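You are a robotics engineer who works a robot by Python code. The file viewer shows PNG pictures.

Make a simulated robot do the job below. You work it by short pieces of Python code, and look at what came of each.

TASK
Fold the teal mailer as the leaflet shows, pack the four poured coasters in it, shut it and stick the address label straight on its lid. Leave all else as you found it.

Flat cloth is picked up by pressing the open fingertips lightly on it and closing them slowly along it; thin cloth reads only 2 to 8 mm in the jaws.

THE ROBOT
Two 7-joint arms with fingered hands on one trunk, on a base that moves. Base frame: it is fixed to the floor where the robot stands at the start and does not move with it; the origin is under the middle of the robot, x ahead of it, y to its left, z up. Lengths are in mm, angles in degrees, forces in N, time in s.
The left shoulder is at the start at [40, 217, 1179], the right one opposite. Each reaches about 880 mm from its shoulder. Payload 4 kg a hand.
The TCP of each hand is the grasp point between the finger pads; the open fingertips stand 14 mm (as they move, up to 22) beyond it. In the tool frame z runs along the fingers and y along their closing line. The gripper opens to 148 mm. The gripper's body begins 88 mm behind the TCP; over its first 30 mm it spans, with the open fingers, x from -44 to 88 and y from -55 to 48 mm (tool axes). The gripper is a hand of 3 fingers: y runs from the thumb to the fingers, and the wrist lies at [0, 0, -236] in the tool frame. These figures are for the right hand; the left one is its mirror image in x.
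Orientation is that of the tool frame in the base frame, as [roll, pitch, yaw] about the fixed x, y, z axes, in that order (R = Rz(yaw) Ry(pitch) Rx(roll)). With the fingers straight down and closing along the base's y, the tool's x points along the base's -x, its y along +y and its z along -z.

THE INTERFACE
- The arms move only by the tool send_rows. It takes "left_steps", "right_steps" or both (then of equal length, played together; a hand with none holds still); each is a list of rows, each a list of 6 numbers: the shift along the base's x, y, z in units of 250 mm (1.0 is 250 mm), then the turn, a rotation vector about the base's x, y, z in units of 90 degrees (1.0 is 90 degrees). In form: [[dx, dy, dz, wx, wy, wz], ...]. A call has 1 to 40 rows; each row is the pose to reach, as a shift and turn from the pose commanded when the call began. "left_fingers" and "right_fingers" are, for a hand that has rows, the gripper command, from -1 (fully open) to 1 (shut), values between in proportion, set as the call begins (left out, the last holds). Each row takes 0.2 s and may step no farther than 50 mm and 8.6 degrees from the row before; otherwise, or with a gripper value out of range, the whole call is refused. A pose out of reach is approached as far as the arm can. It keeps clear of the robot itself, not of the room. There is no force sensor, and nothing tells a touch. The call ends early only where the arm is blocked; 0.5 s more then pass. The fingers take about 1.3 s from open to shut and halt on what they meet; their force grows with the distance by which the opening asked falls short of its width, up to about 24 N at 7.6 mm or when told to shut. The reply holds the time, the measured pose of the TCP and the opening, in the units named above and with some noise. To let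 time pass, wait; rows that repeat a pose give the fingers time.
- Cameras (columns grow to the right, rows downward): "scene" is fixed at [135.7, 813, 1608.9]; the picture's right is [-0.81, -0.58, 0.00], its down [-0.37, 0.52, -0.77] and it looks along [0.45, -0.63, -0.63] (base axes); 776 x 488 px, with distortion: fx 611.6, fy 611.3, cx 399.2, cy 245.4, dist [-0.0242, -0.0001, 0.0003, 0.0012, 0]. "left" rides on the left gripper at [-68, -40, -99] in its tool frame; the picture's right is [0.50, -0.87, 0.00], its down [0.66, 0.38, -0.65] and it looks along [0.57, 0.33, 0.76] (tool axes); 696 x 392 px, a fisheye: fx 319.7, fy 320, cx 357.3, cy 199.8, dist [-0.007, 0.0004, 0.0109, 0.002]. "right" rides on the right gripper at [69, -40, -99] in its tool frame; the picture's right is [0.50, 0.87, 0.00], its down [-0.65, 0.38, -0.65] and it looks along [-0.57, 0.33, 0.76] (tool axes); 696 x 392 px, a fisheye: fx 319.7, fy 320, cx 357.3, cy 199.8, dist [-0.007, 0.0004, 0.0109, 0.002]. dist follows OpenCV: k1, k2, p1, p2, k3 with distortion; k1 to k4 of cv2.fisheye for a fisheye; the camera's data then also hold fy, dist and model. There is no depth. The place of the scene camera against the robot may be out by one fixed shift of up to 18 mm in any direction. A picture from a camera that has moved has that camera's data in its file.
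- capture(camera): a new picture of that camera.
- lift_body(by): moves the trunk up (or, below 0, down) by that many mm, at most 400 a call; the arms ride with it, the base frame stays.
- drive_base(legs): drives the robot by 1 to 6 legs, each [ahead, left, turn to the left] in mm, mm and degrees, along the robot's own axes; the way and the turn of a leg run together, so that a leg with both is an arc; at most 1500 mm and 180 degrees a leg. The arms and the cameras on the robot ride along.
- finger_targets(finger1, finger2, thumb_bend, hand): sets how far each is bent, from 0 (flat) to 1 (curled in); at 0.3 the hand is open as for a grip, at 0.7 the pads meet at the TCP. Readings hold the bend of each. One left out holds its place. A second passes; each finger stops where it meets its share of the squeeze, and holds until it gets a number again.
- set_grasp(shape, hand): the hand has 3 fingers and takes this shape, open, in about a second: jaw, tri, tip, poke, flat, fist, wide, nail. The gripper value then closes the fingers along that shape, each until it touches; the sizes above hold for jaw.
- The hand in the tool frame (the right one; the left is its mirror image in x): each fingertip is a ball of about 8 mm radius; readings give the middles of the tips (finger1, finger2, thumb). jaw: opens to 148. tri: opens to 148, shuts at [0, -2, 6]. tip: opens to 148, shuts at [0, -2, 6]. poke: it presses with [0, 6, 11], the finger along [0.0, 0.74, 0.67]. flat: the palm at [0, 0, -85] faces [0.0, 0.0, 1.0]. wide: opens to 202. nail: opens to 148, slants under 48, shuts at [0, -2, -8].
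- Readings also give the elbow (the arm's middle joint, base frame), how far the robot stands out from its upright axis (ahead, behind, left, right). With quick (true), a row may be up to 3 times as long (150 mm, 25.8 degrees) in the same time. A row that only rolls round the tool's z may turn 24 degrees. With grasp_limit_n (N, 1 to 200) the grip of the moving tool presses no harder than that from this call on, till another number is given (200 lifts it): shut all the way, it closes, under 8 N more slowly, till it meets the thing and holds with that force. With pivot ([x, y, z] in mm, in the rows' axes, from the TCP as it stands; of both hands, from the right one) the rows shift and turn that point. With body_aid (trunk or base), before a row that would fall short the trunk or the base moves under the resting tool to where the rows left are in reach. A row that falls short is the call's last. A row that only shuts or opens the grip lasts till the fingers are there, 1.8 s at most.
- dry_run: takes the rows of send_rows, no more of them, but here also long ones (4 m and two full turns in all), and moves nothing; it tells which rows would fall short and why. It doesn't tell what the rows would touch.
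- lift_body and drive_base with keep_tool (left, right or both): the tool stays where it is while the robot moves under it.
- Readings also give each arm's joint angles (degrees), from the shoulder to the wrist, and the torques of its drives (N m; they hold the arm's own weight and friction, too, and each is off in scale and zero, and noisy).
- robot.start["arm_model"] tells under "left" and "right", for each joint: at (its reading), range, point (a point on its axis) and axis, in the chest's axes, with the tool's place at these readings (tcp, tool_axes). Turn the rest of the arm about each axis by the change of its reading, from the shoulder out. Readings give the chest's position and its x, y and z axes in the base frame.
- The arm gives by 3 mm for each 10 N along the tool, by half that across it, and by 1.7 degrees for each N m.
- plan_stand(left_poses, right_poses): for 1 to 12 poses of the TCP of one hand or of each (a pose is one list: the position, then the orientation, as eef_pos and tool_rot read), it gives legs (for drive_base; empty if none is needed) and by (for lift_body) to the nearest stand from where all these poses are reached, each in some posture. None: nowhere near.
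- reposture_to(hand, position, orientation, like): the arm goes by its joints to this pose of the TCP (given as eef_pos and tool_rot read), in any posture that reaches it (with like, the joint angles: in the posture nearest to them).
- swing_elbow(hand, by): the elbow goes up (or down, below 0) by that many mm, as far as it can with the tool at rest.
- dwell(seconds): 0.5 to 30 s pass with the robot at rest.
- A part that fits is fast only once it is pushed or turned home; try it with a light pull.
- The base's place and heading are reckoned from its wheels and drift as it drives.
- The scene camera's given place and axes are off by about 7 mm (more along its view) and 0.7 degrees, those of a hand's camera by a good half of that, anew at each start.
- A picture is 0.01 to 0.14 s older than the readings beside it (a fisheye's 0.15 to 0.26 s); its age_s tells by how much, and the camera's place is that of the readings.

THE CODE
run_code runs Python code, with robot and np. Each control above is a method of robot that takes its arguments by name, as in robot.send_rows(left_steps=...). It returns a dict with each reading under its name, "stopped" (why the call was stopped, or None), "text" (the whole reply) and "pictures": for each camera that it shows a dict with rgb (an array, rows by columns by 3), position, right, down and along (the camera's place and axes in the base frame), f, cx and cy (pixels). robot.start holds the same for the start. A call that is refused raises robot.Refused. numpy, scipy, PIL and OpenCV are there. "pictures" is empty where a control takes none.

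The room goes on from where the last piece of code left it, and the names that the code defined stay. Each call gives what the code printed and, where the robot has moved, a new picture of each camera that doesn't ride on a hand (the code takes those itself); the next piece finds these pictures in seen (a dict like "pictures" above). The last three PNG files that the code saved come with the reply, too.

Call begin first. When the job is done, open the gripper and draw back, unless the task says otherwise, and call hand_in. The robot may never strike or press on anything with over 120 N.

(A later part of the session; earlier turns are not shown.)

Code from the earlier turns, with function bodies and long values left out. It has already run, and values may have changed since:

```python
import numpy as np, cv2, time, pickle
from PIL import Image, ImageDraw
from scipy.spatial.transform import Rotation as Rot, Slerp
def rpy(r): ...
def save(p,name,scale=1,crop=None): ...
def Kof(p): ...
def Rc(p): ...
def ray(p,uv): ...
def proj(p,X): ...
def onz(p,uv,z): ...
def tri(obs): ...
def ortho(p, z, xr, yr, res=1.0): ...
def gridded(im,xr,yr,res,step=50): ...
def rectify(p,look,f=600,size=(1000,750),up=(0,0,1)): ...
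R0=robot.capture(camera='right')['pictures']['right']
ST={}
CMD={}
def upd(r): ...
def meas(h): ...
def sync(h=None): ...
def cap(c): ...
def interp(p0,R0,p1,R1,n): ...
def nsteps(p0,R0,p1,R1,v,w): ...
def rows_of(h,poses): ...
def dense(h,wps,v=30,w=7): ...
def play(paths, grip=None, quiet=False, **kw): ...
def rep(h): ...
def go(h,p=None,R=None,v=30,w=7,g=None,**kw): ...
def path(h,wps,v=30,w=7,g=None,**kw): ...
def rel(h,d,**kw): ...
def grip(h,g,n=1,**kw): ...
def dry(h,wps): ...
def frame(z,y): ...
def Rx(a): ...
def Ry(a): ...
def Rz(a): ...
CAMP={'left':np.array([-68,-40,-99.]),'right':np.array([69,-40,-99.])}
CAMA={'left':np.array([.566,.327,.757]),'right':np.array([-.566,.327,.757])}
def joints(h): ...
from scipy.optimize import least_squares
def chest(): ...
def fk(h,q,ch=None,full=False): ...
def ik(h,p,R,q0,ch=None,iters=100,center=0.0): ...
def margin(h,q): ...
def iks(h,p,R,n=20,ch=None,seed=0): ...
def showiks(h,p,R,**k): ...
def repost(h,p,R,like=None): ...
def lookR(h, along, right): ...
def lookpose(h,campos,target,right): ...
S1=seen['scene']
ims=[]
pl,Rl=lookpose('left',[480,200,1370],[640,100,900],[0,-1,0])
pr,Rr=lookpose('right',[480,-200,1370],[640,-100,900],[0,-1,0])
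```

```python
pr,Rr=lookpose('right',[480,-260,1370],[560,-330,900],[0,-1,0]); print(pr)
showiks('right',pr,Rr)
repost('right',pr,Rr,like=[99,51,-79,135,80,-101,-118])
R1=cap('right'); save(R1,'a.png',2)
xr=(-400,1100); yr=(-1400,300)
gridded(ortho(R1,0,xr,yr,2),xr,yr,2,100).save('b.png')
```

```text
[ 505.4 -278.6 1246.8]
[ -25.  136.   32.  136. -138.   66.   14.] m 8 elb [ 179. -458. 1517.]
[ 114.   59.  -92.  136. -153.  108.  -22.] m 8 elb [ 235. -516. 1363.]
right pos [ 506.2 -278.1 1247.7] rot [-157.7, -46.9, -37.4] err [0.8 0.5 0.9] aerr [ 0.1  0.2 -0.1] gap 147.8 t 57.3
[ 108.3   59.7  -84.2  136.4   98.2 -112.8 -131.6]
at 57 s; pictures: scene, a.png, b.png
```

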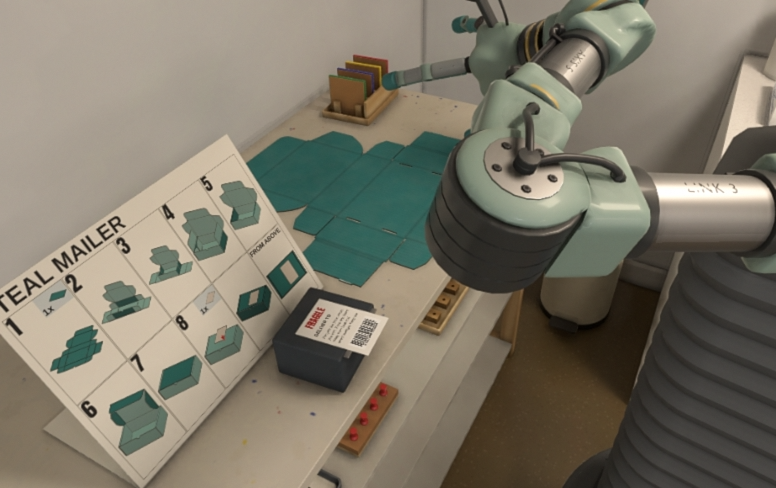

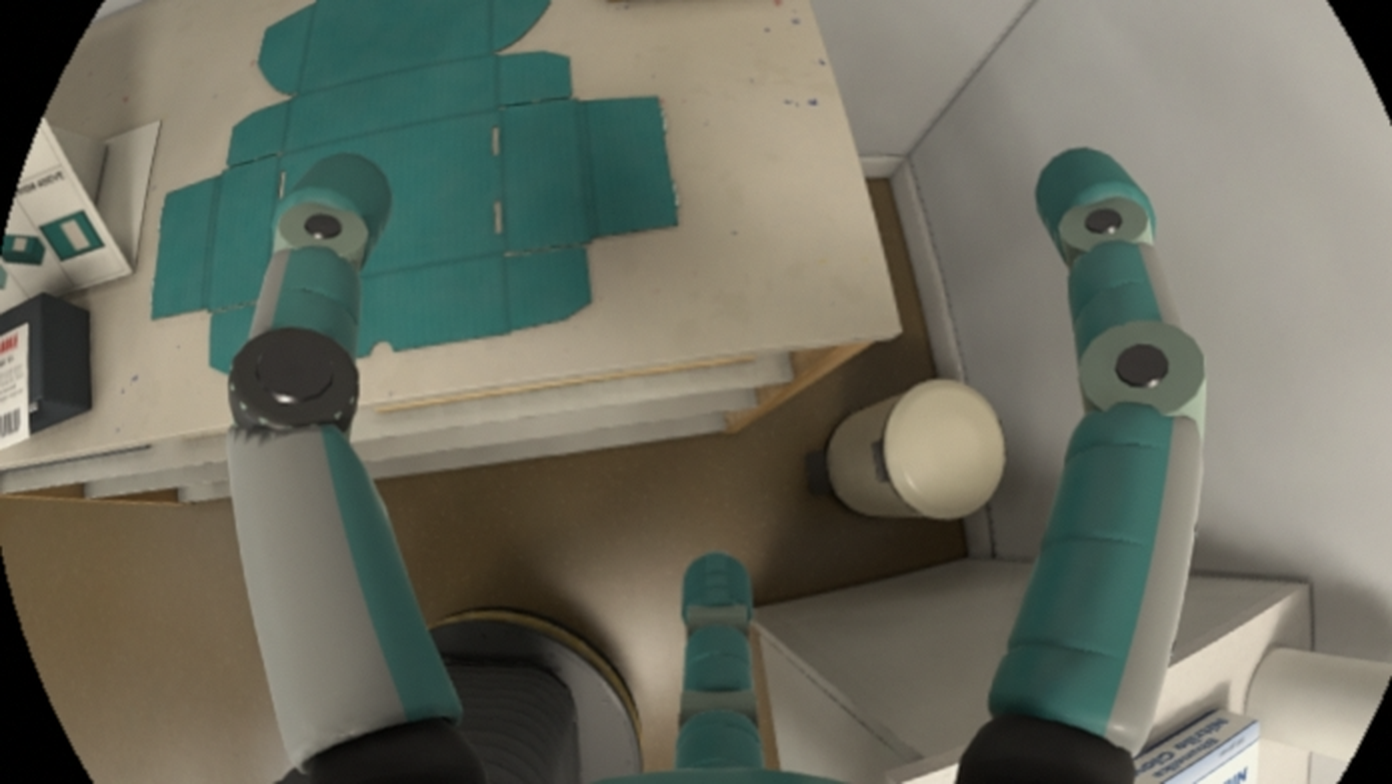

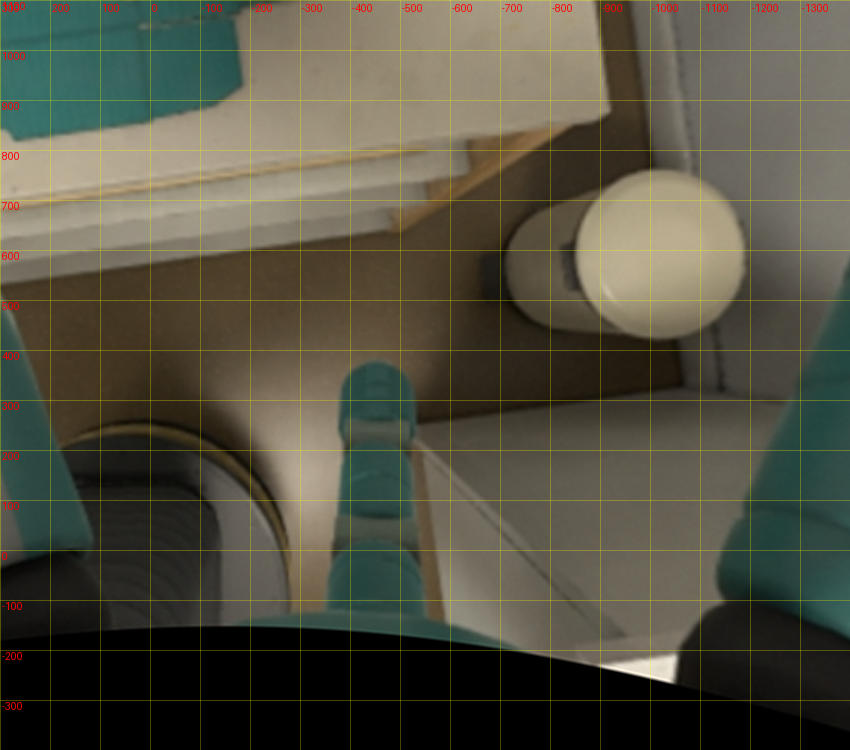

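```python
r=upd(robot.drive_base(legs=[[172,-105,0],[0,0,7.7]])); print(r['text']); sync()
L5=cap('left'); R2=cap('right'); save(L5,'a.png',2); save(R2,'b.png',2)
```

```text
time_s: 60.2
left_eef_pos: [673.2, 138.3, 1252.2]
left_tool_rot: [-130.2, 39.8, -120.9]
left_finger_gap: 147.6
left_shape: jaw
left_bend: [0.3, 0.3, 0.3]
left_fingertips: [[-70.3, 41.4, 6.1], [71.3, 40.6, 6.3], [0.6, -81.7, 5.9]]
left_joint angles: [102.5, 52.4, -82.7, 139.0, 79.1, -98.8, -118.0]
left_joint torques: [12.88, -1.54, 5.5, -0.48, -0.72, -0.37, 0.19]
left_elbow: [387.5, 414.1, 1334.8]
right_eef_pos: [713.9, -314.9, 1246.9]
right_tool_rot: [-157.6, -47.0, -29.7]
right_finger_gap: 147.8
right_shape: jaw
right_bend: [0.3, 0.3, 0.3]
right_fingertips: [[71.0, 41.2, 6.2], [-71.2, 40.6, 5.4], [-0.1, -82.0, 6.1]]
right_joint angles: [108.3, 59.5, -84.3, 136.5, 98.1, -113.0, -131.4]
right_joint torques: [10.84, -2.43, 5.4, -1.96, -0.6, -0.38, 0.07]
right_elbow: [479.6, -591.4, 1346.2]
trunk travel left (down, up): [-449.0, 57.0]
robot x, y, heading: [173.0, -108.8, 7.9]
stands out: [568.0, 276.0, 555.0, 581.0]
chest position: [180.6, -106.0, 1277.6]
chest axes: [[0.9912, 0.1321, -0.0042], [-0.1321, 0.9912, -0.0001], [0.0041, 0.0007, 1.0]]
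at 60 s; pictures: scene, a.png, b.png
```

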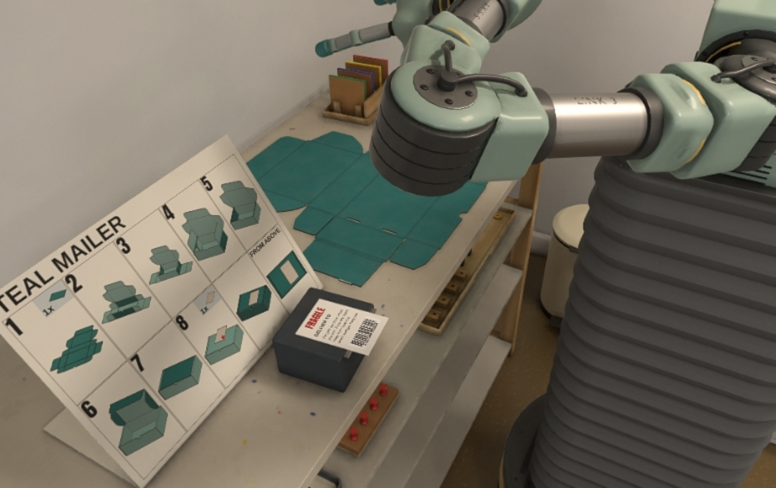

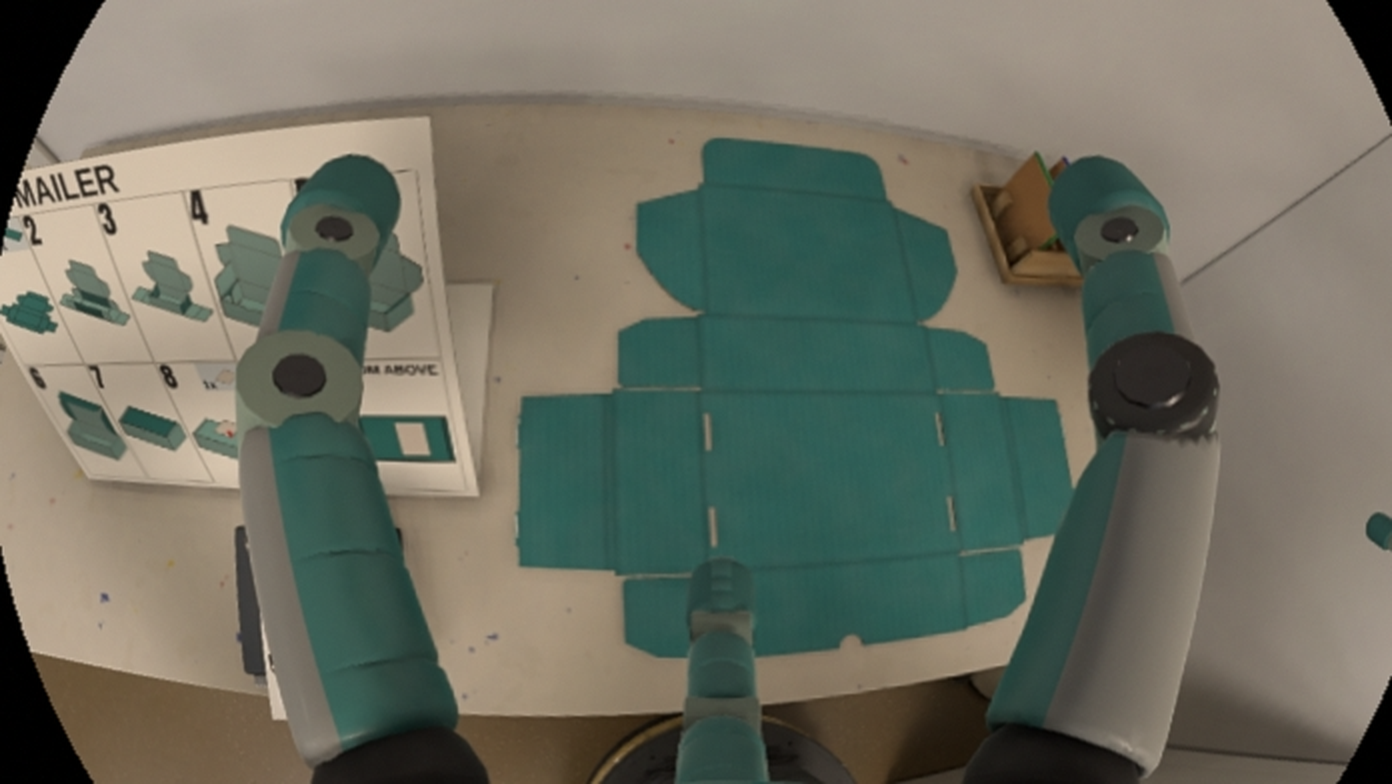

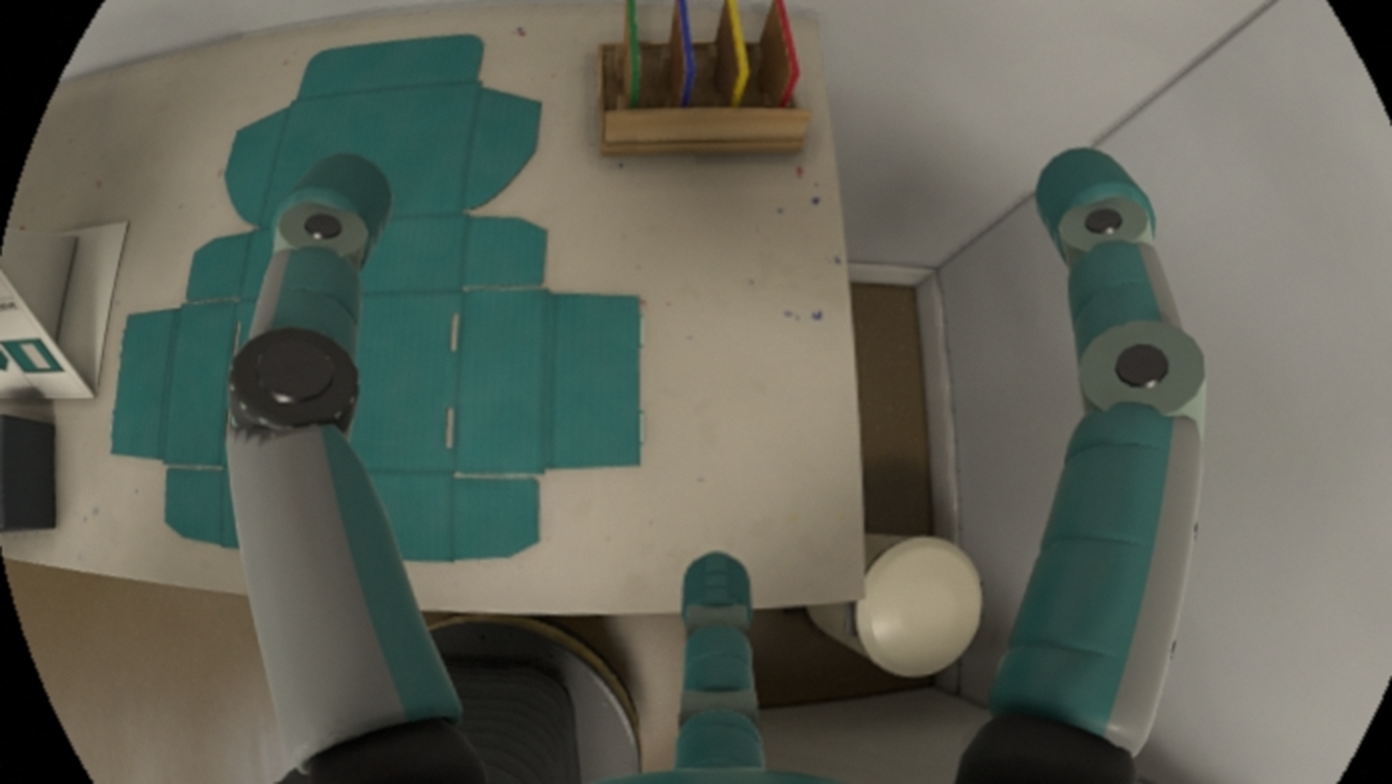

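```python
lib4 = r'''
WO=np.array([749.,-32.,870.]); WR=Rz(7.7)
def toW(p): return WR.inv().apply(np.array(p,float)-WO)
def toB(p): return WR.apply(np.array(p,float))+WO
def meas(h): return toW(ST[h+'_eef_pos']), WR.inv()*rpy(ST[h+'_tool_rot'])
def rows_of(h,poses):
    p0,R0=CMD[h]
    return [list(map(float,np.r_[WR.apply(p-p0)/250,WR.apply((R*R0.inv()).as_rotvec())/(np.pi/2)])) for p,R in poses]
def chest(): return toW(ST['chest position']), WR.inv().as_matrix()@np.array(ST['chest axes'],float).T
CAL={'left':np.zeros(6),'right':np.zeros(6),'scene':np.zeros(6)}
def rawW(p,c):
    q=dict(p); q['cam']=c; q['pos0']=toW(p['position']); M=WR.inv().apply(Rc(p))
    U,_,Vt=np.linalg.svd(M); q['R0']=U@Vt
    return recal(q)
def recal(q,cal=None):
    k=(CAL if cal is None else cal)[q['cam']]; q=dict(q)
    q['position']=q['pos0']+k[:3]@q['R0']
    M=Rot.from_rotvec(np.radians(k[3:])).as_matrix()@q['R0']
    q['right'],q['down'],q['along']=M
    return q
def cap(c):
    r=robot.capture(camera=c); return rawW(r['pictures'][c],c)
def rep(h):
    p,R=meas(h); pc,Rc_=CMD[h]
    print(h,'pos',p,'err',p-pc,'aerr',np.degrees((R*Rc_.inv()).as_rotvec()),'gap',ST[h+'_finger_gap'],'q',joints(h).round(0),'t',ST['time_s'])
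def repost(h,p,R,like=None):
    a=dict(hand=h,position=[float(x) for x in toB(p)],orientation=[float(x) for x in (WR*R).as_euler('xyz',degrees=True)])
    if like is not None: a['like']=[float(x) for x in like]
    r=upd(robot.reposture_to(**a)); CMD[h]=(np.array(p,float),R)
    if r['stopped']: print('STOPPED',r['stopped']); sync(h)
    rep(h); return r
def tips(h):
    p,R=meas(h); return p+R.apply(np.array(ST[h+'_fingertips']))
def dry(h,wps):
    poses=[]; p0,R0=CMD[h]
    for p,R in wps:
        p0=p0 if p is None else np.array(p,float); R0=R0 if R is None else R; poses.append((p0,R0))
    t=robot.dry_run(**{h+'_steps':rows_of(h,poses)})['text']
    return '\n'.join(l for l in t.split('\n') if 'fingertips at the last' not in l)
def ok(h,wps): return 'every row is in reach' in dry(h,wps)
def wait(s=0.5): upd(robot.dwell(seconds=s))
def fing(h,f1=None,f2=None,th=None):
    a={k:float(v) for k,v in dict(finger1=f1,finger2=f2,thumb_bend=th).items() if v is not None}
    return upd(robot.finger_targets(hand=h,**a))
def shape(h,s): return upd(robot.set_grasp(shape=s,hand=h))
'''
open('lib4.py','w').write(lib4); exec(lib4); sync()
print(chest(), CMD)
CP=[]
def calshots(h,lst):
    for cp,tg,rt in lst:
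        p,R=lookpose(h,cp,tg,rt)
        tp=p+R.apply(np.array(ST[h+'_fingertips']))
        t=dry(h,[(p,R)])
        if 'every row' not in t or tp[:,2].min()<40: print('skip',cp,t[:150],tp[:,2].min()); continue
        go(h,p,R,quiet=True); wait(0.5); CP.append(cap(h)); print(h,cp,joints(h))
calshots('left',[([-60,60,400],[0,0,0],[0,-1,0]),([-40,0,280],[20,0,0],[0,-1,0]),([-160,0,260],[0,0,0],[0,-1,0]),([-50,150,260],[0,20,0],[-.6,-1,0]),([0,100,300],[0,0,0],[-1,-.5,0]),([-100,-50,300],[0,0,0],[.5,-1,0]),([-140,160,350],[-50,150,0],[0,-1,0])])
```

```text
(array([-573.2,    2.8,  407.6]), array([[ 1.,  0.,  0.],
       [-0.,  1.,  0.],
       [-0., -0.,  1.]])) {'left': (array([-52.3, 178.9, 382.2]), Rotation.from_matrix(array([[-0.5, -0.2,  0.9],
                            [-0.6,  0.8, -0.2],
                            [-0.6, -0.6, -0.5]]))), 'right': (array([ -72.7, -275.6,  376.9]), Rotation.from_matrix(array([[ 0.5, -0.3,  0.8],
                            [-0.4, -0.9, -0.1],
                            [ 0.7, -0.3, -0.6]])))}
left [-60, 60, 400] [  96.8   25.   -93.4  126.5   79.7 -109.   -99.3]
left [-40, 0, 280] [  84.    13.  -103.9  112.5   63.4 -112.2  -96.9]
left [-160, 0, 260] [  66.7   10.4 -106.7  125.1   59.9 -158.8  -68.4]
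left [-50, 150, 260] [  94.6   44.6 -129.7  117.9  -16.8  -34.2  -98.8]
left [0, 100, 300] [  93.6   40.9 -114.3   96.   -42.2   19.9 -115.6]
left [-100, -50, 300] [ 102.5  -14.9 -123.   101.4  105.1 -129.1  -47.4]
skip [-140, 160, 350] left hand would fall short: row 1 (row 1: joint 4 at its end (1 is at the shoulder); short by 30.0 mm and 4.0 degrees; the last pose is in reach with  157.81275095436604
at 76 s; pictures: scene
```

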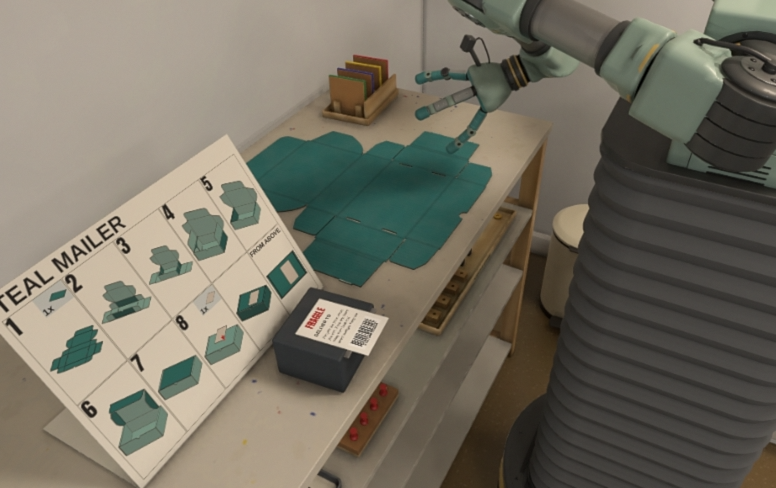

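```python
PL=lookpose('left',[-60,230,450],[0,150,0],[0,-1,0]); PR=lookpose('right',[-60,-230,450],[0,-150,0],[0,-1,0])
print(dry('left',[PL])); go('left',*PL); wait(); CP.append(cap('left'))
calshots('right',[([-60,-60,400],[0,0,0],[0,-1,0]),([-40,0,280],[20,0,0],[0,-1,0]),([-160,0,260],[0,0,0],[0,-1,0]),([-50,-150,260],[0,-20,0],[.6,-1,0]),([0,-100,300],[0,0,0],[1,-.5,0]),([-100,30,300],[0,0,0],[-.4,-1,0]),([-40,-200,260],[20,-200,0],[0,-1,0])])
go('right',*PR); wait(); CP.append(cap('right'))
xr=(-200,400); yr=(-500,350)
gridded(ortho(CP[0],0,xr,yr,.6),xr,yr,.6).save('a.png')
gridded(ortho(CP[-2],0,xr,yr,.6),xr,yr,.6).save('b.png')
```

```text
every row is in reach
left pos [-38.6 208.9 327.9] err [0.  0.3 0.8] aerr [-0.  -0.  -0.1] gap 147.6 q [ 108.   56.  -96.  132.   81.  -85. -128.] t 78.6
right [-60, -60, 400] [  93.4   25.8  -90.6  127.    79.2 -111.6 -100.2]
right [-40, 0, 280] [  80.    14.5 -100.7  112.7   61.  -113.8 -100.1]
right [-160, 0, 260] [  63.    11.9 -104.6  124.9   51.9 -154.5  -75.6]
right [-50, -150, 260] [  93.4   45.8 -128.6  117.5  -17.7  -33.1  -99.8]
right [0, -100, 300] [  93.3   41.3 -114.1   95.6  -42.    21.  -116.8]
right [-100, 30, 300] [ 103.5  -10.4 -124.4  109.    96.2 -123.5  -49. ]
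right [-40, -200, 260] [  96.5   41.8 -125.9  125.4   39.9  -83.9 -104. ]
right pos [ -39.1 -208.4  326.2] err [ 0.1 -0.4 -0.3] aerr [ 0.  -0.   0.1] gap 147.8 q [ 128.   52. -120.  131.   76.  -70. -126.] t 99.9
at 100 s; pictures: scene, a.png, b.png
```

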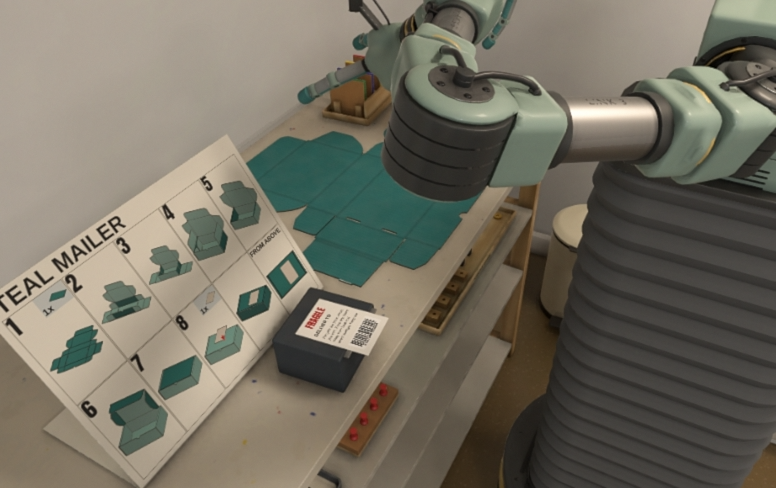

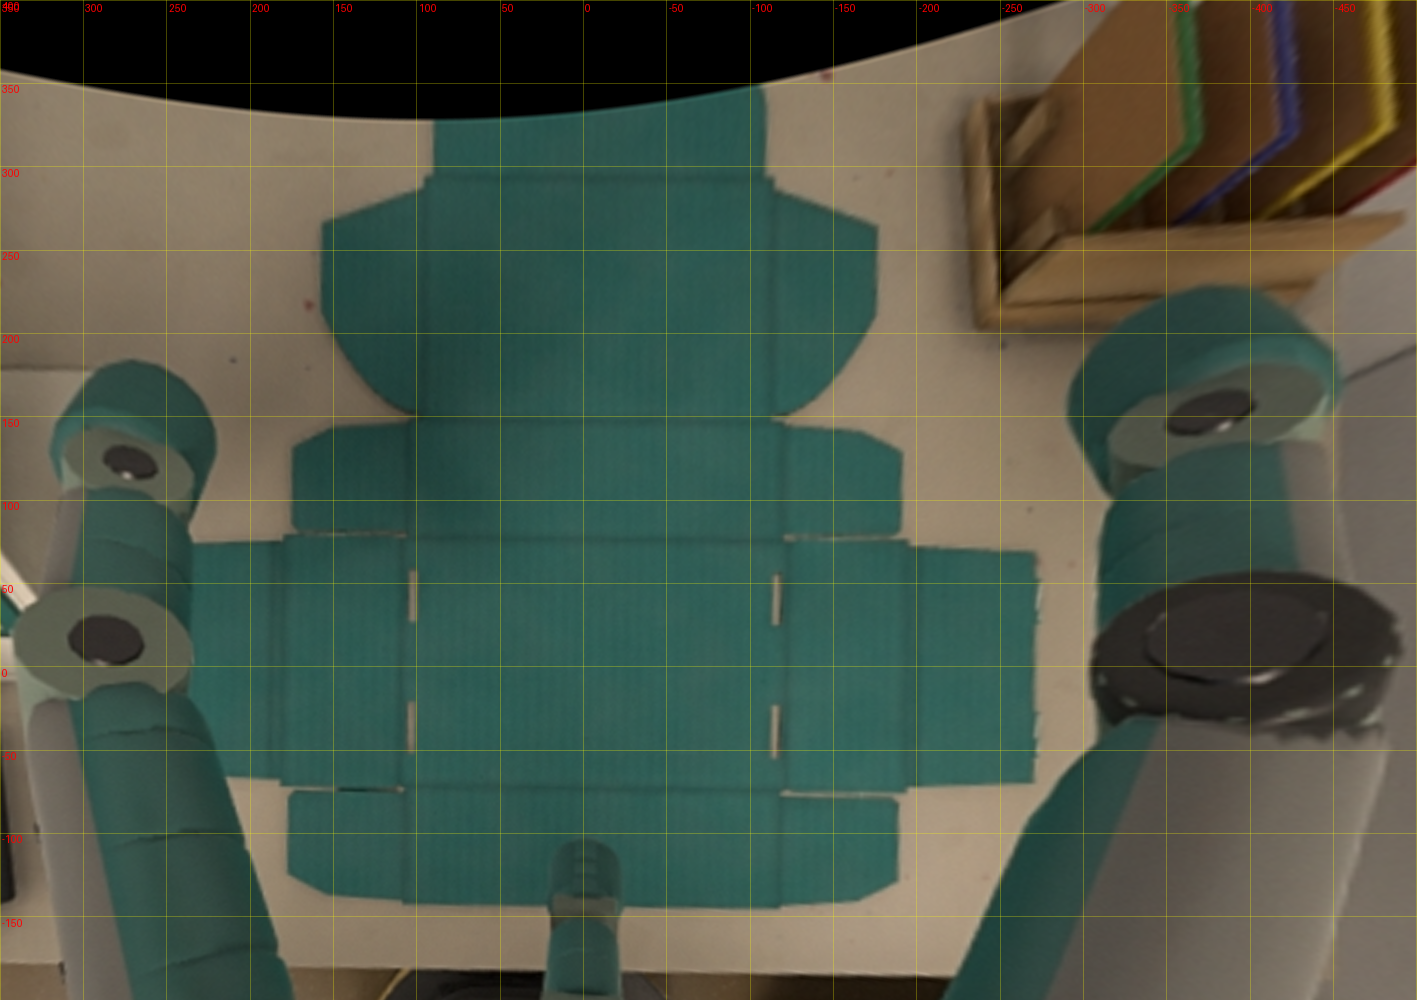

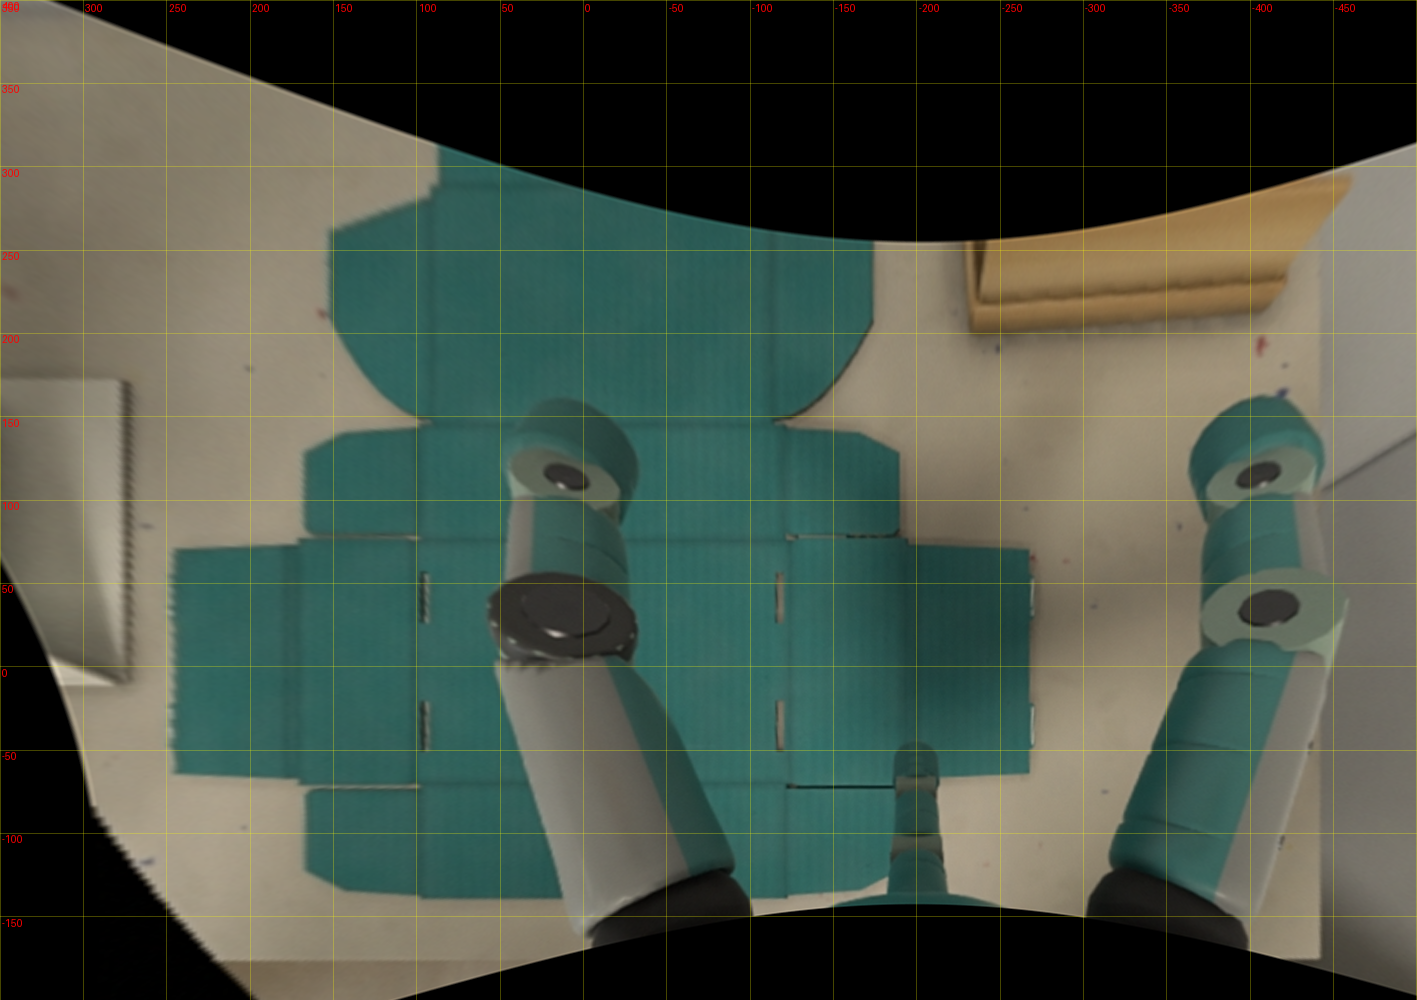

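```python
def teal(im):
    f=im.astype(np.float32); return (f[...,1]-f[...,0])/(f[...,1]+f[...,0]+10)
F0=[(43,102),(-36,103),(40,-115),(-39,-115),(-127,177),(-127,-188),(130,174),(130,-191),(150,100),(150,-116),(266,157),(264,-176),(290,93),(290,-113),(78,178),(76,-192),(-73,179),(-77,-192),(68,-271),(-70,-271),(-142,110),(-144,-118),(-74,112),(-77,-122)]
ref=CP[0]
def patch(p,c,hw,res=.5,z=1.5): return ortho(p,z,(c[0]-hw,c[0]+hw),(c[1]-hw,c[1]+hw),res)
def match(cal):
    OB=[]
    for j,c in enumerate(F0):
        T=teal(patch(ref,c,14))
        for i,p in enumerate(CP):
            p=recal(p,cal); uv=proj(p,[[c[0],c[1],1.5]])[0]
            if not(15<uv[0]<680 and 12<uv[1]<380): continue
            I=teal(patch(p,c,28))
            m=cv2.matchTemplate(I,T,cv2.TM_CCOEFF_NORMED); _,sc,_,(a,b)=cv2.minMaxLoc(m)
            if sc<(0.8 if j<4 else .93) or a in(0,m.shape[1]-1) or b in (0,m.shape[0]-1): continue
            da=.5*(m[b,a-1]-m[b,a+1])/(m[b,a-1]-2*m[b,a]+m[b,a+1]); db=.5*(m[b-1,a]-m[b+1,a])/(m[b-1,a]-2*m[b,a]+m[b+1,a])
            X=np.array([c[0]-(b+db-28)*.5,c[1]-(a+da-28)*.5,1.5])
            OB.append((i,j,proj(p,X)[0]))
    return OB
OB=match(CAL); print(len(OB))
def resid(x):
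    cal={'left':x[:6],'right':x[6:12]}; P=x[12:12+3*len(F0)].reshape(-1,3); out=[]
    D=x[12+3*len(F0):].reshape(-1,6)
    for i,p in enumerate(CP):
        ob=[o for o in OB if o[0]==i]
        if not ob: continue
        q=recal(p,{p['cam']:cal[p['cam']]+D[i]})
        out.append((proj(q,P[[o[1] for o in ob]])-np.array([o[2] for o in ob])).ravel()/0.4)
    out+= [x[:12]/np.array([3,3,3,.4,.4,.4]*2), (P[:,2]-P[:,2].mean())/1.5,(P[:,:2]-np.array(F0)).ravel()/30,(D/np.array([.4,.4,.4,.07,.07,.07])).ravel()]
    return np.concatenate(out)
x0=np.r_[np.zeros(12),np.c_[np.array(F0),np.ones(len(F0))].ravel(),np.zeros(6*len(CP))]
s=least_squares(resid,x0,loss='soft_l1'); x=s.x
print(x[:6].round(2).tolist(),x[6:12].round(2).tolist()); print(x[12:12+3*len(F0)].reshape(-1,3)); print(np.median(np.abs(resid(x)[:2*len(OB)]))*.4)
print(np.sqrt(np.diag(np.linalg.inv(s.jac.T@s.jac)))[:15].round(2).tolist())
```

```text
231
[-2.61, -1.59, -0.86, -0.07, 0.26, 0.05] [0.39, -0.55, -3.38, 0.21, -0.13, -0.46]
[[  47.2  108.1   -8.6]
 [ -33.5  108.7   -8.4]
 [  45.5 -114.6   -8.5]
 [ -35.4 -114.8   -8.4]
 [-127.   184.5   -8.3]
 [-125.5 -189.6   -8.2]
 [ 137.1  182.2   -8.3]
 [ 137.3 -191.8   -8.2]
 [ 158.   105.7   -8.7]
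 [ 158.4 -116.2   -8.8]
 [ 277.5  165.6   -8.6]
 [ 274.7 -176.3   -8.2]
 [ 302.2   99.6   -8.7]
 [ 301.9 -112.    -8.6]
 [  83.5  186.4   -8.6]
 [  82.3 -193.2   -8.4]
 [ -71.7  186.6   -8.4]
 [ -74.3 -193.5   -8.1]
 [  73.7 -273.4   -7.9]
 [ -67.4 -274.    -8.1]
 [-142.6  114.8   -8.2]
 [-143.2 -116.9   -7.3]
 [ -72.2  117.7   -8. ]
 [ -74.6 -121.9   -8.2]]
0.09805179016198906
[0.62, 0.8, 1.22, 0.08, 0.08, 0.12, 0.56, 0.77, 1.15, 0.08, 0.08, 0.11, 0.56, 0.52, 1.19]
at 100 s; pictures: none, as the robot has not moved
```

```python
CAL['left']=x[:6].copy(); CAL['right']=x[6:12].copy()
def reframe(o,yaw):
    global WO,WR
    old=(WO.copy(),WR)
    newO=toB(o); WR=WR*Rz(yaw); WO=newO
    f=lambda p: WR.inv().apply(old[1].apply(p)+old[0]-WO); dR=WR.inv()*old[1]
    for h in CMD: CMD[h]=(f(CMD[h][0]),dR*CMD[h][1])
    for i,p in enumerate(CP):
        p['pos0']=f(p['pos0']); p['R0']=dR.apply(p['R0']); CP[i]=recal(p)
reframe([6,-3.2,-11],0)
xr=(-200,400); yr=(-320,320)
ims=np.array([ortho(p,2.6,xr,yr,.5) for p in CP]).astype(np.float32)
val=ims.sum(-1)>20
# median without the fingers
fm={}
for h in ['left','right']:
    A=np.array([p['rgb'] for p in CP if p['cam']==h]).astype(np.float32)
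    m=(A.std(0).mean(-1)<14).astype(np.uint8); fm[h]=m
M=np.zeros((392,696),np.uint8)
for poly in ([(130,70),(205,70),(205,130),(190,210),(250,392),(140,392),(108,210)],[(335,270),(385,270),(390,392),(330,392)],[(512,70),(590,70),(615,200),(600,392),(475,392),(535,200)]):
    cv2.fillPoly(M,[np.array(poly)],255)
st=[]
for p in CP:
    q=dict(p); im=p['rgb'].copy(); im[M>0]=0; q['rgb']=im
    o=ortho(q,2.6,xr,yr,.5).astype(np.float32); bad=cv2.dilate((o.sum(-1)<15).astype(np.uint8),np.ones((9,9)))>0
    o[bad]=np.nan; st.append(o)
med=np.nan_to_num(np.nanmedian(np.array(st),0)).astype(np.uint8)
gridded(np.clip(med*1.4,0,255).astype(np.uint8),xr,yr,.5).save('a.png')
```

```text
code24:28: RuntimeWarning: All-NaN slice encountered
  med=np.nan_to_num(np.nanmedian(np.array(st),0)).astype(np.uint8)
at 100 s; pictures: a.png
```

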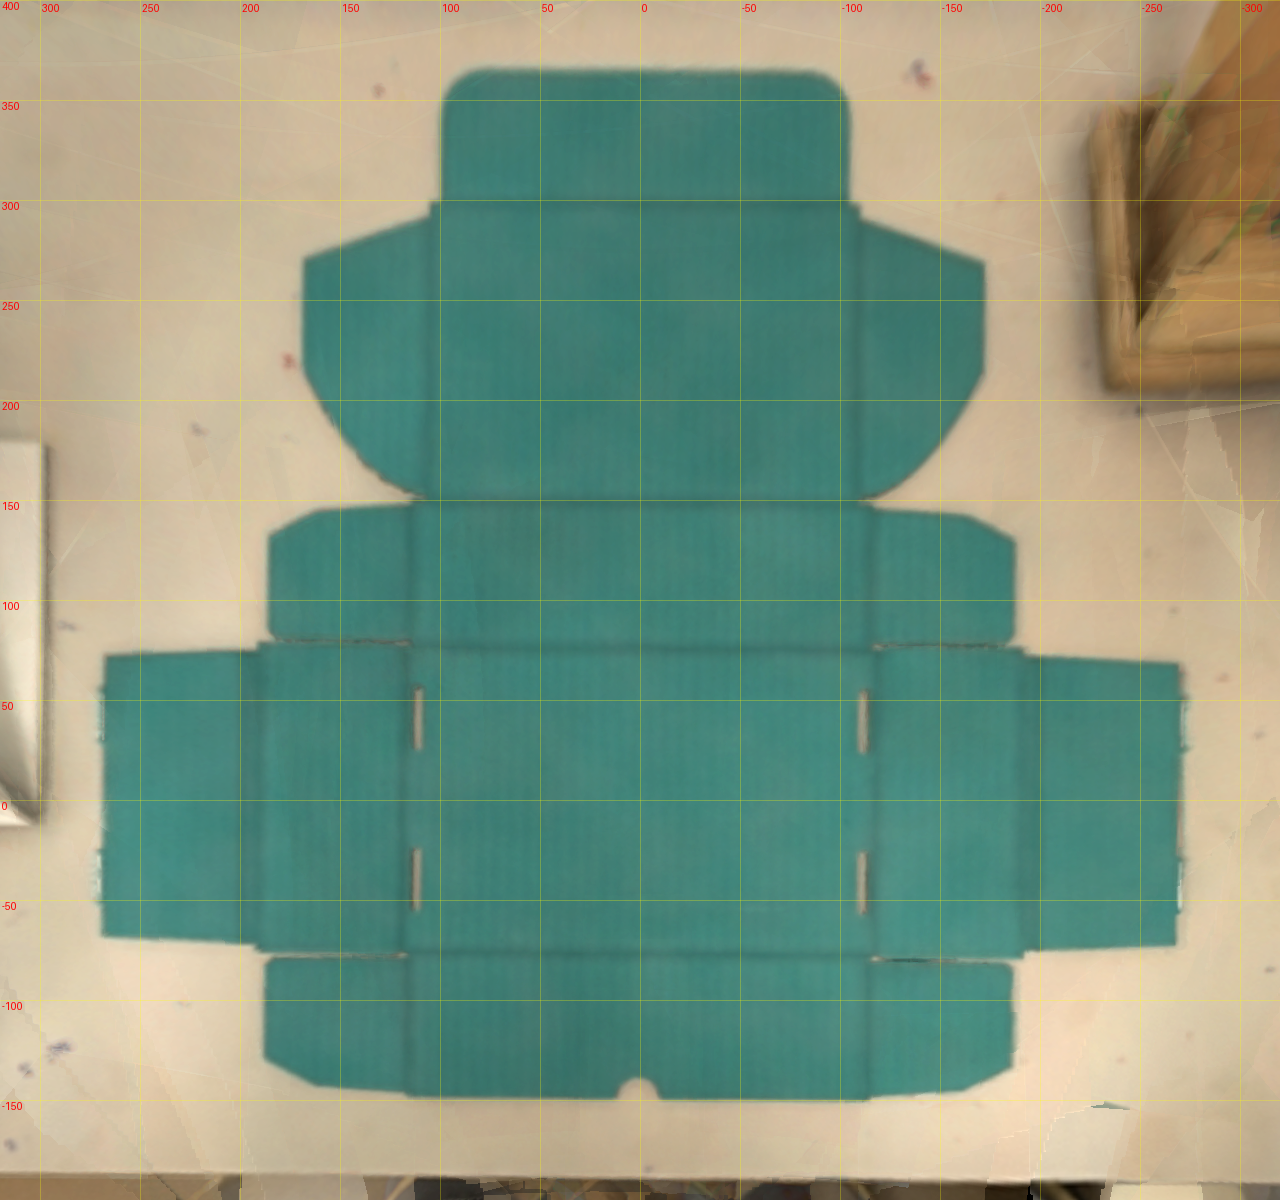

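```python
ct=dict(CP[0]); ct['pos0']=np.array([-68,-40,-99.]); M=np.array([[.5,-.866,0],[.655,.378,-.654],[.566,.327,.757]]); U,_,Vt=np.linalg.svd(M); ct['R0']=U@Vt; ct=recal(ct)
print(proj(ct,[[-70.8,41,6],[70.8,41,6],[0,-82,6]]))
er=np.array([-.866,.5,0]); n=np.array([-.5,-.866,0])
def rz(uv,off=8):
    d=ray(ct,uv)[0]; t=(off-ct['position']@n)/(d@n); X=ct['position']+t*d; return np.array([X@er,X[2]])
for nm,a,b,tp in [('open',(148,188),(166,114),(82,6)),('.5',(164,188),(223,131),(45,5.7)),('n.35',(142,188),(234,145),(32,-7.6)),('n.6',(174,188),(260,154),(22,-8)),('n.8',(192,190),(273,161),(15.5,-7.5)),('n1',(216,193),(302,169),(6.5,-8.5)),('flat',(237,204),(270,148),(22,15))]:
    A,B=rz(a),rz(b); tp=np.array(tp); print(nm,A,B,tp,np.linalg.norm(A-B).round(1),np.linalg.norm(tp-B).round(1))
print(rz((195,385),0))
```

```text
[[179.4 100.4]
 [361.8 291.7]
 [546.7 101.3]]
open [ 65.9 -47. ] [ 76.9 -16.5] [82  6] 32.5 23.0
.5 [ 62.3 -44.8] [ 57.3 -12.5] [45.   5.7] 32.7 22.0
n.35 [ 67.2 -47.8] [ 51.6 -17.1] [32.  -7.6] 34.5 21.8
n.6 [ 60.  -43.5] [ 42.9 -15.9] [22 -8] 32.5 22.3
n.8 [ 55.6 -41.6] [ 38.2 -16.5] [15.5 -7.5] 30.5 24.4
n1 [ 49.5 -39.2] [ 28.3 -14.2] [ 6.5 -8.5] 32.8 22.5
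flat [ 43.2 -39.9] [ 40.7 -10.6] [22 15] 29.4 31.7
[ 39.8 -84.6]
at 100 s; pictures: none, as the robot has not moved
```

```python
lib5 = r'''
from matplotlib.path import Path as _P
'''
try:
    exec(lib5); print('mpl ok')
except Exception as e: print(e)
lib5 = r'''
def radial(h,k):
    s=1 if h=='right' else -1
    return [np.array([s*.866,.5,0]),np.array([-s*.866,.5,0]),np.array([0,-1.,0])][k]
def fchain(a,b):
    t=np.radians([a,a+b,a+1.6*b]); L=np.array([52,32,22.5])
    return np.array([36,-91.])+np.vstack([[0,0],np.cumsum(np.c_[L*np.sin(t),L*np.cos(t)],0)])
_FC={}
def fjoints(r,z):
    key=(round(r),round(z))
    if key not in _FC:
        s=least_squares(lambda x:fchain(*x)[-1]-[r,z],[20,-40],bounds=([-60,-110],[90,0.1])); _FC[key]=fchain(*s.x)
    return _FC[key]
BT=np.array([[0,113,-14.5],[.1,103,-6],[.2,93.5,0],[.3,82,6],[.4,63.5,6],[.5,45,6],[.6,26.5,6],[.7,8,6],[.8,-8.7,-6.5],[.9,-22,-21],[1,-30,-31.5]])
def rzb(b): return (np.interp(b,BT[:,0],BT[:,1]),np.interp(b,BT[:,0],BT[:,2]))
def currz(h): return [(float(np.array(t)@radial(h,k)),t[2]) for k,t in enumerate(ST[h+'_fingertips'])]
def spheres(h,p,R,rzs):
    P=[];rad=[];nm=[]
    for k in range(3):
        J=fjoints(*rzs[k]); e=radial(h,k)
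        for i,(n,r) in enumerate([(6,10.5),(4,9.5),(4,8.5)]):
            for t in np.linspace(0,1,n,endpoint=(i==2)):
                q=J[i]+(J[i+1]-J[i])*t; P.append(e*q[0]+[0,0,q[1]]); rad.append(8 if (i==2 and t==1) else r); nm.append('f%d_%s'%(k,'tip' if (i==2 and t==1) else i))
    for a in range(0,360,30):
        for z in(-98,-120): P.append([34*np.cos(np.radians(a)),34*np.sin(np.radians(a)),z]); rad.append(13); nm.append('palm')
    P.append([0,0,-105]); rad.append(20); nm.append('palm')
    for z in(-150,-180,-210,-236): P.append([0,0,z]); rad.append(40 if z>-200 else 52); nm.append('wrist')
    c=CAMP[h]; P.append(c-CAMA[h]*10); rad.append(21); nm.append('cam'); P.append(c*[.65,.65,0]+[0,0,-122]); rad.append(12); nm.append('cam')
    return np.array(p)+R.apply(np.array(P,float)),np.array(rad,float),nm
def hR(h,k,z,out):
    z=np.array(z,float); z/=np.linalg.norm(z); o=np.array(out,float); o=o-z*(o@z); o/=np.linalg.norm(o)
    e=radial(h,k); e=e/np.linalg.norm(e); ez=np.array([0,0,1.])
    return Rot.from_matrix(np.array([o,np.cross(z,o),z]).T@np.array([e,np.cross(ez,e),ez]))
def tipP(h,k,rz,X,R): return np.array(X,float)-R.apply(radial(h,k)*rz[0]+[0,0,rz[1]])
# blank model, flat coordinates (u,v); hinge = (point, axis) with positive angle = fold upward/inward
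def _mir(P,s): return [(a,b*s) for a,b in P]
PAN={'floor':(None,None,None,[(-76.3,-117.5),(76.3,-117.5),(76.3,117.5),(-76.3,117.5)]),
 'front':('floor',(-76.3,0),(0,1,0),[(-76.3,-115),(-76.3,115),(-148.5,115),(-148.5,-115)]),
 'back':('floor',(76.3,0),(0,-1,0),[(76.3,-115),(150,-115),(150,115),(76.3,115)]),
 'lid':('back',(150,0),(0,-1,0),[(150,-107),(298,-107),(298,107),(150,107)]),
 'tuck':('lid',(298,0),(0,-1,0),[(298,-102),(348,-102),(360,-96),(366,-84),(366,84),(360,96),(348,102),(298,102)])}
for n,s in (('L',1),('R',-1)):
    PAN['fe'+n]=('front',(0,115*s),(s,0,0),_mir([(-78.5,115),(-78.5,187.5),(-130,187.5),(-143.5,162),(-147,115)],s))
    PAN['be'+n]=('back',(0,115*s),(s,0,0),_mir([(78.5,115),(78.5,187.5),(131,187.5),(144,163),(148,115)],s))
    PAN['side'+n]=('floor',(0,117.5*s),(s,0,0),_mir([(-77.5,117.5),(77.5,117.5),(77.5,190),(-77.5,190)],s))
    PAN['strip'+n]=('side'+n,(0,190*s),(s,0,0),_mir([(-73.5,190),(73.5,190),(73.5,197),(-73.5,197)],s))
    PAN['in'+n]=('strip'+n,(0,197*s),(s,0,0),_mir([(-73.5,197),(73.5,197),(70.5,268),(-70.5,268)],s))
    PAN['dust'+n]=('lid',(0,107*s),(s,0,0),_mir([(151,107),(155,124),(168,141),(190,157),(214,170),(270,170),(291,107)],s))
ANG={k:0. for k in PAN}; BOX=[-0.7,0.,-0.45]; ZB=1.3
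def ptf(name,ang=None,box=None):
    ang=ANG if ang is None else ang; box=BOX if box is None else box
    par,pt,ax,_=PAN[name]
    if par is None: return Rz(box[2]).as_matrix(),np.array([box[0],box[1],ZB+(box[3] if len(box)>3 else 0)])
    R,t=ptf(par,ang,box); Ri=Rot.from_rotvec(np.array(ax,float)*np.radians(ang.get(name,ANG[name]))).as_matrix(); c=np.array([pt[0],pt[1],0.])
    return R@Ri, t+R@(c-Ri@c)
def pp(name,u,v,w=0,ang=None,box=None):
    R,t=ptf(name,ang,box); return R@np.array([u,v,w],float)+t
def poly3(name,ang=None,box=None):
    R,t=ptf(name,ang,box); P=np.array(PAN[name][3],float); return np.c_[P,np.zeros(len(P))]@R.T+t
def pdist(name,X,ang=None,box=None):
    R,t=ptf(name,ang,box); L=(X-t)@R; P=np.array(PAN[name][3],float); Q=np.roll(P,-1,0); E=Q-P
    D=L[:,None,:2]-P[None]; tt=np.clip((D*E).sum(-1)/(E*E).sum(-1),0,1); d=np.linalg.norm(D-tt[...,None]*E,axis=-1).min(1)
    cr=E[None,:,0]*D[...,1]-E[None,:,1]*D[...,0]; ins=(cr>=0).all(1)|(cr<=0).all(1)
    return np.hypot(np.where(ins,0,d),L[:,2])
def boxdist(X,c,half,R=None):
    L=X-np.array(c,float)
    if R is not None: L=R.inv().apply(L)
    return np.linalg.norm(np.maximum(np.abs(L)-half,0),axis=1)
OBS={}
TEDGE=-187
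def clear(h,p,R,rzs,ang=None,box=None,thr=6,other=None):
    X,r,nm=spheres(h,p,R,rzs); out={}
    def add(n,d):
        for part in set(nm[i] for i in np.where(d<thr)[0]):
            out[n+':'+part]=round(float(min(d[i] for i in range(len(d)) if nm[i]==part)),1)
    for n in PAN: add(n,pdist(n,X,ang,box)-r-1)
    add('table',boxdist(X,[TEDGE+300,200,-15],np.array([300,640,15]))-r)
    for n,(c,half,Ro) in OBS.items(): add(n,boxdist(X,c,np.array(half),Ro)-r-10)
    if other is not None:
        X2,r2,_=spheres(*other); add('other',(np.linalg.norm(X[:,None]-X2[None],axis=-1)-r2[None]).min(1)-r-10)
    return out
def state(h): return (h,CMD[h][0],CMD[h][1],currz(h))
def overlay(p,ang=None,box=None,scale=2,names=None,crop=None,gain=1.0,pts=None):
    im=cv2.resize(p['rgb'],None,fx=scale,fy=scale,interpolation=cv2.INTER_CUBIC)
    if gain!=1: im=np.clip(im*gain,0,255).astype(np.uint8)
    for n in (PAN if names is None else names):
        P=poly3(n,ang,box); Q=np.roll(P,-1,0)
        for a,b in zip(P,Q):
            X=a+(b-a)*np.linspace(0,1,max(3,int(np.linalg.norm(b-a)/4)))[:,None]
            X=X[(X-p['position'])@p['along']>5]
            for uv in (proj(p,X)+.5)*scale-.5:
                if 0<=uv[0]<im.shape[1] and 0<=uv[1]<im.shape[0]: cv2.circle(im,(int(round(uv[0])),int(round(uv[1]))),1,(255,255,0),-1)
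    if pts is not None:
        for uv in (proj(p,pts)+.5)*scale-.5: cv2.circle(im,(int(uv[0]),int(uv[1])),3,(255,0,0),-1)
    im=Image.fromarray(im)
    if crop: im=im.crop([c*scale for c in crop])
    return im
def scene(): return cap('scene')
def draw3(hands,ang=None,box=None,name='m.png'):
    W=[]
    for (a,b,lab) in (((0,-1,0),(1,0,0),'top'),((0,-1,0),(0,0,1),'front'),((1,0,0),(0,0,1),'side')):
        im=np.full((600,600,3),255,np.uint8); c=np.array([0,0,150]) if lab!='top' else np.zeros(3)
        f=lambda X:np.c_[300+(X-c)@np.array(a)*.9,300-(X-c)@np.array(b)*.9].astype(np.int32)
        for n in PAN: cv2.polylines(im,[f(poly3(n,ang,box))],True,(0,140,130),1)
        for hd in hands:
            X,r,nm=spheres(*hd)
            for q,rr,m in zip(f(X),r,nm): cv2.circle(im,tuple(map(int,q)),int(rr*.9),(0,0,0) if m=='cam' else (200,0,0) if hd[0]=='right' else (0,0,220),1)
        W.append(im)
    Image.fromarray(np.hstack(W)).save(name)
'''
open('lib5.py','w').write(lib5); exec(lib5)
print(fjoints(82,6),fjoints(32,-7.6),fjoints(8,6))
# scene calibration
Sx=scene(); overlay(Sx,scale=3,crop=(230,100,530,310)).save('a.png')
overlay(CP[1]).save('b.png')
for h in ['left','right']:
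    print(tri([(CP[1],proj(CP[1],[0,0,0])[0]),(CP[2],proj(CP[2],[0,0,0])[0])]))
```

```text
No module named 'matplotlib'
[[ 36.  -91. ]
 [ 58.3 -44. ]
 [ 72.  -15.1]
 [ 81.6   5.2]] [[ 36.  -91. ]
 [ 65.  -47.8]
 [ 51.5 -18.8]
 [ 32.   -7.6]] [[ 36.  -91. ]
 [ 37.7 -39. ]
 [ 23.4 -10.4]
 [  8.    6. ]]
(array([-0.,  0.,  0.]), [0.0, 0.0])
(array([-0.,  0.,  0.]), [0.0, 0.0])
at 100 s; pictures: a.png, b.png
```

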